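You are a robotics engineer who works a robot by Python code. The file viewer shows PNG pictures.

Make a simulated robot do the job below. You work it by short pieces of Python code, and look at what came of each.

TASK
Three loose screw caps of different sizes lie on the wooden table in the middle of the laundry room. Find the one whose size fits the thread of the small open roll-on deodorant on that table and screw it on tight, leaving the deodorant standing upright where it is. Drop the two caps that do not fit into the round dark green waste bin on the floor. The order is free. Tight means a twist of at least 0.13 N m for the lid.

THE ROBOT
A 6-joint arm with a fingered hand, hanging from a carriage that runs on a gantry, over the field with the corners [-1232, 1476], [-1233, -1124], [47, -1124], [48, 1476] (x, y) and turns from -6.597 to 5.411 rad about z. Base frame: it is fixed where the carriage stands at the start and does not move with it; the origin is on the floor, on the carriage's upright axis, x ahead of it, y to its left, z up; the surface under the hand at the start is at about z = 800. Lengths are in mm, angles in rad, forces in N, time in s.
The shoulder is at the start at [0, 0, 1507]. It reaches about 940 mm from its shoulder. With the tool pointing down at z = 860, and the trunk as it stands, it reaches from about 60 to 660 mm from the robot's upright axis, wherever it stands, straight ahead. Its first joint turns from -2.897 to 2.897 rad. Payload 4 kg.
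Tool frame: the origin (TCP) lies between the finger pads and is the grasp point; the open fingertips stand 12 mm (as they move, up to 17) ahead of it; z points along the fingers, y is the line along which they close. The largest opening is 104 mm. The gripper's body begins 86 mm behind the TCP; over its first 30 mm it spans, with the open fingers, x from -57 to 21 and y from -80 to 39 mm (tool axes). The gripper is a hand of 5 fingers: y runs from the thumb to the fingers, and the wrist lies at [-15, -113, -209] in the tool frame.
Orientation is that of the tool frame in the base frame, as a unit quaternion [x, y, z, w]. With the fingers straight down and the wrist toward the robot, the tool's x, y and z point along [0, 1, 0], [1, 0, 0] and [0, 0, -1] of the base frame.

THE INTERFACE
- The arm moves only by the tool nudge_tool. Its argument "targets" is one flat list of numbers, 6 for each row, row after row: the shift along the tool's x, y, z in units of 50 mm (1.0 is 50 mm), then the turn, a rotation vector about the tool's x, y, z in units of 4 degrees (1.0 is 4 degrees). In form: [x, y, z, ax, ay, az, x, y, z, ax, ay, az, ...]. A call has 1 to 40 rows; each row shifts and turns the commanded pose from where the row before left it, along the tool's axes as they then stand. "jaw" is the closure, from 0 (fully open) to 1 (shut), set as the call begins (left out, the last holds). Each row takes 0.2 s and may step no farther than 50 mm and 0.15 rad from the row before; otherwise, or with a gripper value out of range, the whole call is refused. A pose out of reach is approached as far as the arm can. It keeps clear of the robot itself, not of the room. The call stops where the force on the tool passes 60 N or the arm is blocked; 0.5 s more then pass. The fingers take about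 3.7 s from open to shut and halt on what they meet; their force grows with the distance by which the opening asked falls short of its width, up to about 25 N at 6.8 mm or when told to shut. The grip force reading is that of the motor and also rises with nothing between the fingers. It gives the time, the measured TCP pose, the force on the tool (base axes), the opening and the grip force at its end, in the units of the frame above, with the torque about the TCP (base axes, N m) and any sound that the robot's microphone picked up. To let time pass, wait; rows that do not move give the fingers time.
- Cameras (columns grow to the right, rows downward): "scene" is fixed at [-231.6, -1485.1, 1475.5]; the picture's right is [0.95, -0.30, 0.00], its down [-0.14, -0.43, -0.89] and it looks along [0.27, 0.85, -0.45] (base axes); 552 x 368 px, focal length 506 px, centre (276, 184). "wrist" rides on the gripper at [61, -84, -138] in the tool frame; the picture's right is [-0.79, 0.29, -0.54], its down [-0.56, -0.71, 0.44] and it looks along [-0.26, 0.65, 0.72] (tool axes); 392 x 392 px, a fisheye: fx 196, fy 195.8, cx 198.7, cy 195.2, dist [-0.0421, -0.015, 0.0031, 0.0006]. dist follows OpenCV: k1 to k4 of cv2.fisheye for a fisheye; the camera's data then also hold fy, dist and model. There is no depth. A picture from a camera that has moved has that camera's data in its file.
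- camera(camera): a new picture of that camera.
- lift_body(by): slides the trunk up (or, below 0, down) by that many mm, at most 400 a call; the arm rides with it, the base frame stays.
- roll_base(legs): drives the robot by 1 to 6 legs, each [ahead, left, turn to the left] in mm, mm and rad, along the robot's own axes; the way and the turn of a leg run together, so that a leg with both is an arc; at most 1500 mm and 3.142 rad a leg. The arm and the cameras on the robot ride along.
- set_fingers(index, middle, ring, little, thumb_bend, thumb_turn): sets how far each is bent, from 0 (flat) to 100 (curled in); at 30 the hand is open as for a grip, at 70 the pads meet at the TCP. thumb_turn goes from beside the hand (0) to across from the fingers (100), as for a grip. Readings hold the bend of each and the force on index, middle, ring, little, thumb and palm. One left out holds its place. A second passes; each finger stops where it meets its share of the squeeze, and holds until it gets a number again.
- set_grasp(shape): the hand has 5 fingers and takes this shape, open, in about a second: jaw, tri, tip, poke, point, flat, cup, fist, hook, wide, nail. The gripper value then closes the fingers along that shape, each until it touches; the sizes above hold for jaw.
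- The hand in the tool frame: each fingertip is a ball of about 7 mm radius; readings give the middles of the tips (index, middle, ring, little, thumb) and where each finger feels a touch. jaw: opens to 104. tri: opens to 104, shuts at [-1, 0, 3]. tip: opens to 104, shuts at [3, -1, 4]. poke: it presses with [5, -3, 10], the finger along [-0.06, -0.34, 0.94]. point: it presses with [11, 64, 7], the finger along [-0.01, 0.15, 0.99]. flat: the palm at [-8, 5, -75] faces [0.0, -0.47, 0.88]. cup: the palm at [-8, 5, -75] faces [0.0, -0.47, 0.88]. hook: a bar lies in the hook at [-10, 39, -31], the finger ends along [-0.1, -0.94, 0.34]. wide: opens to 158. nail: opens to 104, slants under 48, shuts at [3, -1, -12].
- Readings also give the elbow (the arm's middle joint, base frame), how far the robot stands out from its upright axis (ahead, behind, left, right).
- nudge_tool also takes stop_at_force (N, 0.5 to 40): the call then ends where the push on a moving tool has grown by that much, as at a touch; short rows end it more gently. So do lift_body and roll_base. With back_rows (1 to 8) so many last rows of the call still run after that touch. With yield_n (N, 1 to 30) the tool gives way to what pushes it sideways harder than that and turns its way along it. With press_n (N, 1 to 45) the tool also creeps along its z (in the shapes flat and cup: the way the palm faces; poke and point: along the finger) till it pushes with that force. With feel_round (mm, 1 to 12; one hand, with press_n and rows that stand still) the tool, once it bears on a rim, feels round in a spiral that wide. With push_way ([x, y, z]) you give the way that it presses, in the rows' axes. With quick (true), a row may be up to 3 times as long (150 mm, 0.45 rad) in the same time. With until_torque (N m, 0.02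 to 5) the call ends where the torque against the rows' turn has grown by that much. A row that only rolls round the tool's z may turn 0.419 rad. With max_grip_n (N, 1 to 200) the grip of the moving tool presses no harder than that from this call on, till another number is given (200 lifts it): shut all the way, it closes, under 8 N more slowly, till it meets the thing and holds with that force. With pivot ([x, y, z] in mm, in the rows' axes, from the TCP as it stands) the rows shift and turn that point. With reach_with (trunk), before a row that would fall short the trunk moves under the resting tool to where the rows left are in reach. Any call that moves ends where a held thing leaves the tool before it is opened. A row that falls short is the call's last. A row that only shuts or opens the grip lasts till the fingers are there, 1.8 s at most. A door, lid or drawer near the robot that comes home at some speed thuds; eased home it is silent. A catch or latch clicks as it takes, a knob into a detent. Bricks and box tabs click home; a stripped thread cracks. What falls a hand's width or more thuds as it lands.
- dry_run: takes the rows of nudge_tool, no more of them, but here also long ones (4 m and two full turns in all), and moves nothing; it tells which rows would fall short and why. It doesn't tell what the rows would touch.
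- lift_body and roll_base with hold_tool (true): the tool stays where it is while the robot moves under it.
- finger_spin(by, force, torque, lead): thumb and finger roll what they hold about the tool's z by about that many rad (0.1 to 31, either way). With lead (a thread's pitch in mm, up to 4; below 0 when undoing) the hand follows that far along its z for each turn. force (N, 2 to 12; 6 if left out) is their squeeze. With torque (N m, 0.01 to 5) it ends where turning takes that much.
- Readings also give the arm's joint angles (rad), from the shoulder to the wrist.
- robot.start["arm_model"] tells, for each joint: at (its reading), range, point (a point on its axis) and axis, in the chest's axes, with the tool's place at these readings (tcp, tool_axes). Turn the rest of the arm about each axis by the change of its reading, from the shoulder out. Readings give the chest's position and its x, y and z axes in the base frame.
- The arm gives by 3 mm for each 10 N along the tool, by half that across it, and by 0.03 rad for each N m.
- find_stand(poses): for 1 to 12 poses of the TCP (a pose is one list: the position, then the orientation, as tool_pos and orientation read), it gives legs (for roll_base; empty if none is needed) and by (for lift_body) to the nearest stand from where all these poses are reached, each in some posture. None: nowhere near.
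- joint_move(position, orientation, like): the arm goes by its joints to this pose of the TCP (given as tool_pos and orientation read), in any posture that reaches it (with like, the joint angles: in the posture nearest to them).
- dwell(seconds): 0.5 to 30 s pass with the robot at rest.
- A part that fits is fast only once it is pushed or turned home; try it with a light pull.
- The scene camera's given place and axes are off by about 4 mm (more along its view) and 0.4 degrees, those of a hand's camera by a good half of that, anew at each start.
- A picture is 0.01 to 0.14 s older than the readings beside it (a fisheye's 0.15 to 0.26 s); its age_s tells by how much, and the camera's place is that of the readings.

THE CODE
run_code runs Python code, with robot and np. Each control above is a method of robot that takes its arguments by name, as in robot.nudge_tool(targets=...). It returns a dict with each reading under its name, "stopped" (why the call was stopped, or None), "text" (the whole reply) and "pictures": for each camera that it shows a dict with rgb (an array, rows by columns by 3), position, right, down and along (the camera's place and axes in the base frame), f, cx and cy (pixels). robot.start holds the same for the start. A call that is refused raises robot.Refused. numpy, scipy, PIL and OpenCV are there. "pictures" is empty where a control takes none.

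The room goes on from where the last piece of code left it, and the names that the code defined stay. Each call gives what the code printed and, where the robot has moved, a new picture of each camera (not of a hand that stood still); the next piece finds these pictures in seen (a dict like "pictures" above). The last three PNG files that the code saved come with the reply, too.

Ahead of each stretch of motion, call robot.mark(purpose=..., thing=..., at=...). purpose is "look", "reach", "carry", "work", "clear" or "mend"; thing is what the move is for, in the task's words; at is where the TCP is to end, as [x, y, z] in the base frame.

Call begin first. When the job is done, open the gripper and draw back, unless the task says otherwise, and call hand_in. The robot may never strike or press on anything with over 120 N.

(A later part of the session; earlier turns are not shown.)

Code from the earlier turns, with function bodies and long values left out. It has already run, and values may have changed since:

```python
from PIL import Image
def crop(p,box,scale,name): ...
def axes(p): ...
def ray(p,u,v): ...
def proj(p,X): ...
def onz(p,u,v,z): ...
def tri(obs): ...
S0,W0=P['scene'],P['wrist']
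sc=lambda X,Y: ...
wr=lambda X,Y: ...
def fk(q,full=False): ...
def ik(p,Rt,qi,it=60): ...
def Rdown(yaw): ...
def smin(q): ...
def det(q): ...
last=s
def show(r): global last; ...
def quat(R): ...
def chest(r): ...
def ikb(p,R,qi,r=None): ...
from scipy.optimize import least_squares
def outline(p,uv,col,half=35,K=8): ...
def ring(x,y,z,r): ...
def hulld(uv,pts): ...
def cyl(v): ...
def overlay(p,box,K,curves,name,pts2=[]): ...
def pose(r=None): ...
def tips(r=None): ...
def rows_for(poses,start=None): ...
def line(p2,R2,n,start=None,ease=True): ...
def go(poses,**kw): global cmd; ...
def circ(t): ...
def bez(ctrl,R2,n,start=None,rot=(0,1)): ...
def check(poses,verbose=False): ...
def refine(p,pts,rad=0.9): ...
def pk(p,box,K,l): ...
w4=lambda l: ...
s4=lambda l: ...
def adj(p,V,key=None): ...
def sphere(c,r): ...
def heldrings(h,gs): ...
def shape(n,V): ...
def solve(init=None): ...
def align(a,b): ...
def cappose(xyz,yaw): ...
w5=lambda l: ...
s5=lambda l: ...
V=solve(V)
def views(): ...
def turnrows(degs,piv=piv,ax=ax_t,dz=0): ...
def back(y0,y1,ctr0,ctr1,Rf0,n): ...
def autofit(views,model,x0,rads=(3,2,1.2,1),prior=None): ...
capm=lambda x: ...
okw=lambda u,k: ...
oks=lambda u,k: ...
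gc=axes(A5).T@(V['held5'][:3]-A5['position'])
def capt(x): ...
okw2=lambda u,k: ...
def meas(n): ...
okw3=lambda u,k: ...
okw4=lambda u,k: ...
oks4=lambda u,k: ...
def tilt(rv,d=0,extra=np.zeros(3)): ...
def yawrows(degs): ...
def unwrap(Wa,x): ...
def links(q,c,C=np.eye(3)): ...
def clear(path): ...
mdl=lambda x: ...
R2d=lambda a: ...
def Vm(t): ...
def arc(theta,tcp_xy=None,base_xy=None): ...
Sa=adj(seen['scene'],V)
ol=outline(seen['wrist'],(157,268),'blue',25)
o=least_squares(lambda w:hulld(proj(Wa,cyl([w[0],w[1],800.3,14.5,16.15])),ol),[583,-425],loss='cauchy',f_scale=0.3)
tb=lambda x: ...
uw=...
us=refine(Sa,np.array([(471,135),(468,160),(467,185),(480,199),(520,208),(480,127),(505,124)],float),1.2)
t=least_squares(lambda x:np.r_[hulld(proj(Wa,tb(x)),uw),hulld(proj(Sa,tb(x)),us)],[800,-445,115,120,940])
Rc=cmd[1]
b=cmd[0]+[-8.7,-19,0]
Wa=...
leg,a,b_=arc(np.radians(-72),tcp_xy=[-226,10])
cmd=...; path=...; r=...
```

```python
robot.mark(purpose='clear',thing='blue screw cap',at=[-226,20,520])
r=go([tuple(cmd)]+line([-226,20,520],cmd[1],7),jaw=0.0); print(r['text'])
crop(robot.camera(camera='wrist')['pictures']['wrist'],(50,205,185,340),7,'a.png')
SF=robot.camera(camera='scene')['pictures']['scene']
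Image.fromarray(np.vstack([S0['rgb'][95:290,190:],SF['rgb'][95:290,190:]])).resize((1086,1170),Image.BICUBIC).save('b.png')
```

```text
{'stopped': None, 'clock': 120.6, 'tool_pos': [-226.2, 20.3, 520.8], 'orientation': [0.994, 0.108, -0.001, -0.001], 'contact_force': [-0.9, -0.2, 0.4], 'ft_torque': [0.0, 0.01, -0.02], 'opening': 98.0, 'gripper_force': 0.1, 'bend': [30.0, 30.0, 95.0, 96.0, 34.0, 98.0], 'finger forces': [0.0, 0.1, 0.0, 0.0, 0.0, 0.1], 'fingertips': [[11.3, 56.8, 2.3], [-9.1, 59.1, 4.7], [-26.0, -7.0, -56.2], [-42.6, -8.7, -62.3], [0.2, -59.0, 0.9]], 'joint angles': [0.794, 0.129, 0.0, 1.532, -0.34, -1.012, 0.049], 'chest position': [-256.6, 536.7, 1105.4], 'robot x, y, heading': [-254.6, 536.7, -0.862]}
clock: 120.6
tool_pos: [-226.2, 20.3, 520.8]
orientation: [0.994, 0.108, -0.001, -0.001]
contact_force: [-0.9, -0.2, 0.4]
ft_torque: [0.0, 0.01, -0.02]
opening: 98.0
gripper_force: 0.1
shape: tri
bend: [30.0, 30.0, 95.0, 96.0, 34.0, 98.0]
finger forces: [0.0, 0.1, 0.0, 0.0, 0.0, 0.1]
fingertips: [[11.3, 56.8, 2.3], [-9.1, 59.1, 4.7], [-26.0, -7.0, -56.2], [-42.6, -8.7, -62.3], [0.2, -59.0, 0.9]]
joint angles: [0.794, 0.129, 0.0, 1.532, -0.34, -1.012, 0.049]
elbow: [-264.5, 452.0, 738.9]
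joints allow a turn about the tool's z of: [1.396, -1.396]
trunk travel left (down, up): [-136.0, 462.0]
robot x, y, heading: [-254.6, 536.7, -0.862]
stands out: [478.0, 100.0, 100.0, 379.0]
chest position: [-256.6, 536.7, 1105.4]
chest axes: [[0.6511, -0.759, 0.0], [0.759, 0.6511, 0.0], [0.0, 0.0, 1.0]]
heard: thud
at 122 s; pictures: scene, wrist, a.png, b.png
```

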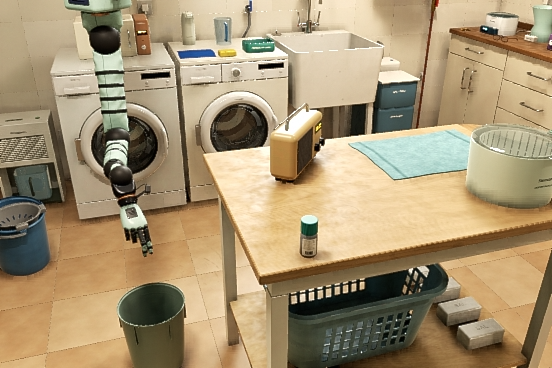

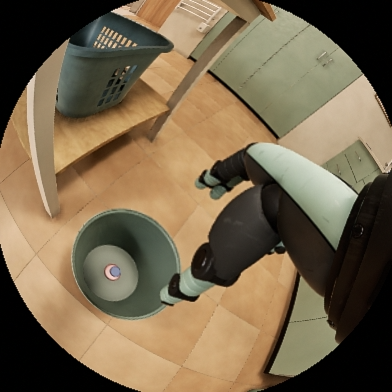

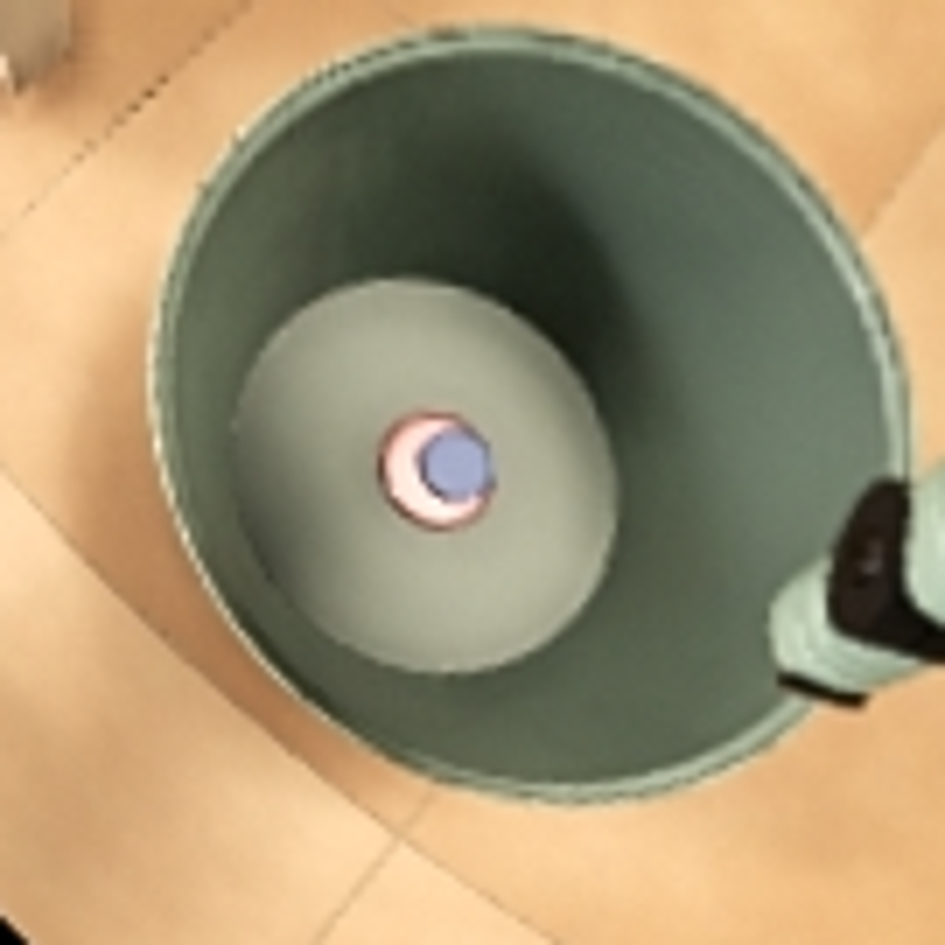

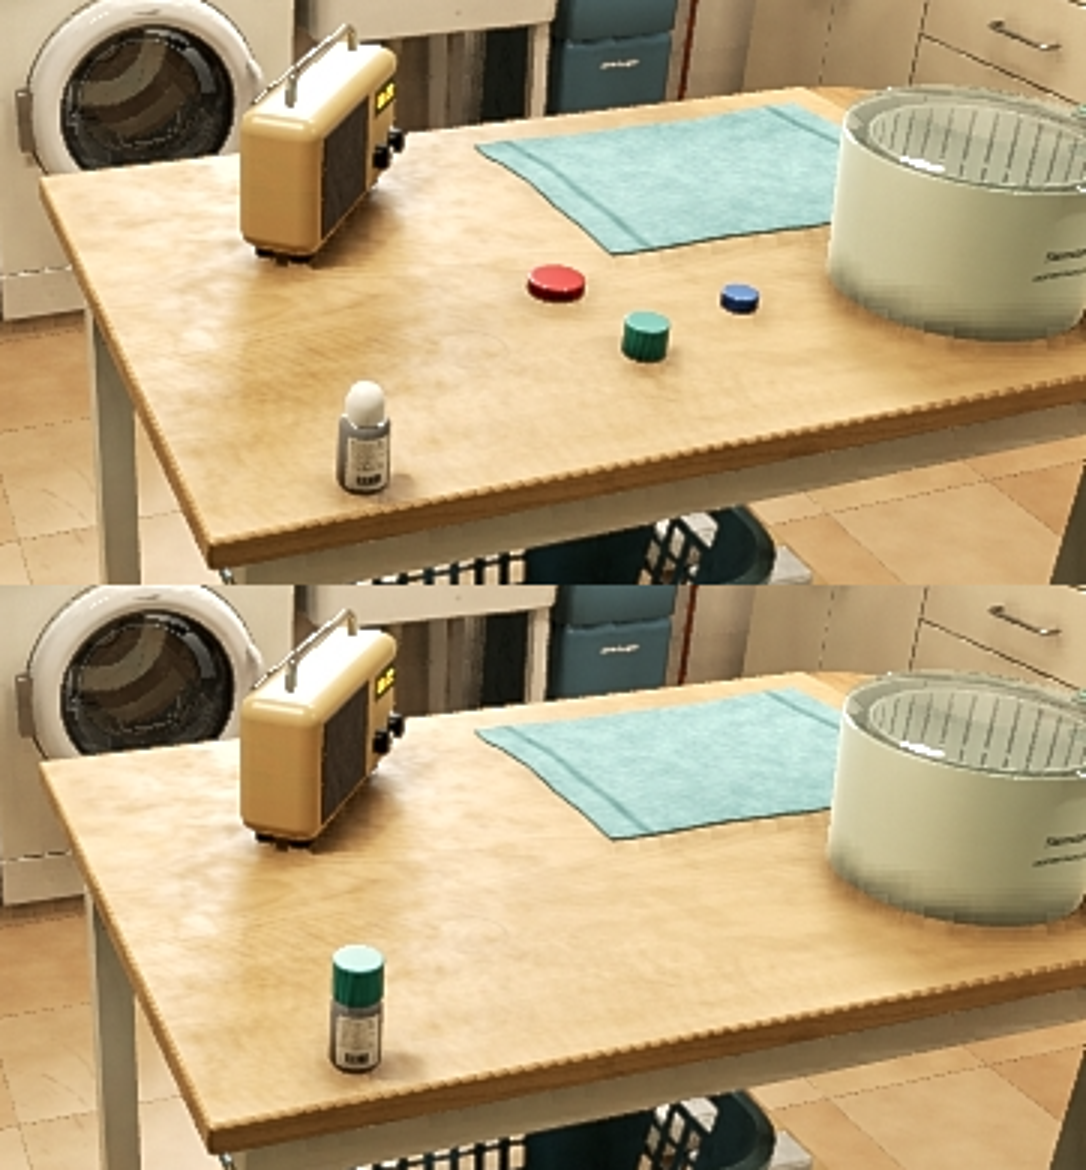

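Request:
hand_in()

```text
Handed in.
```

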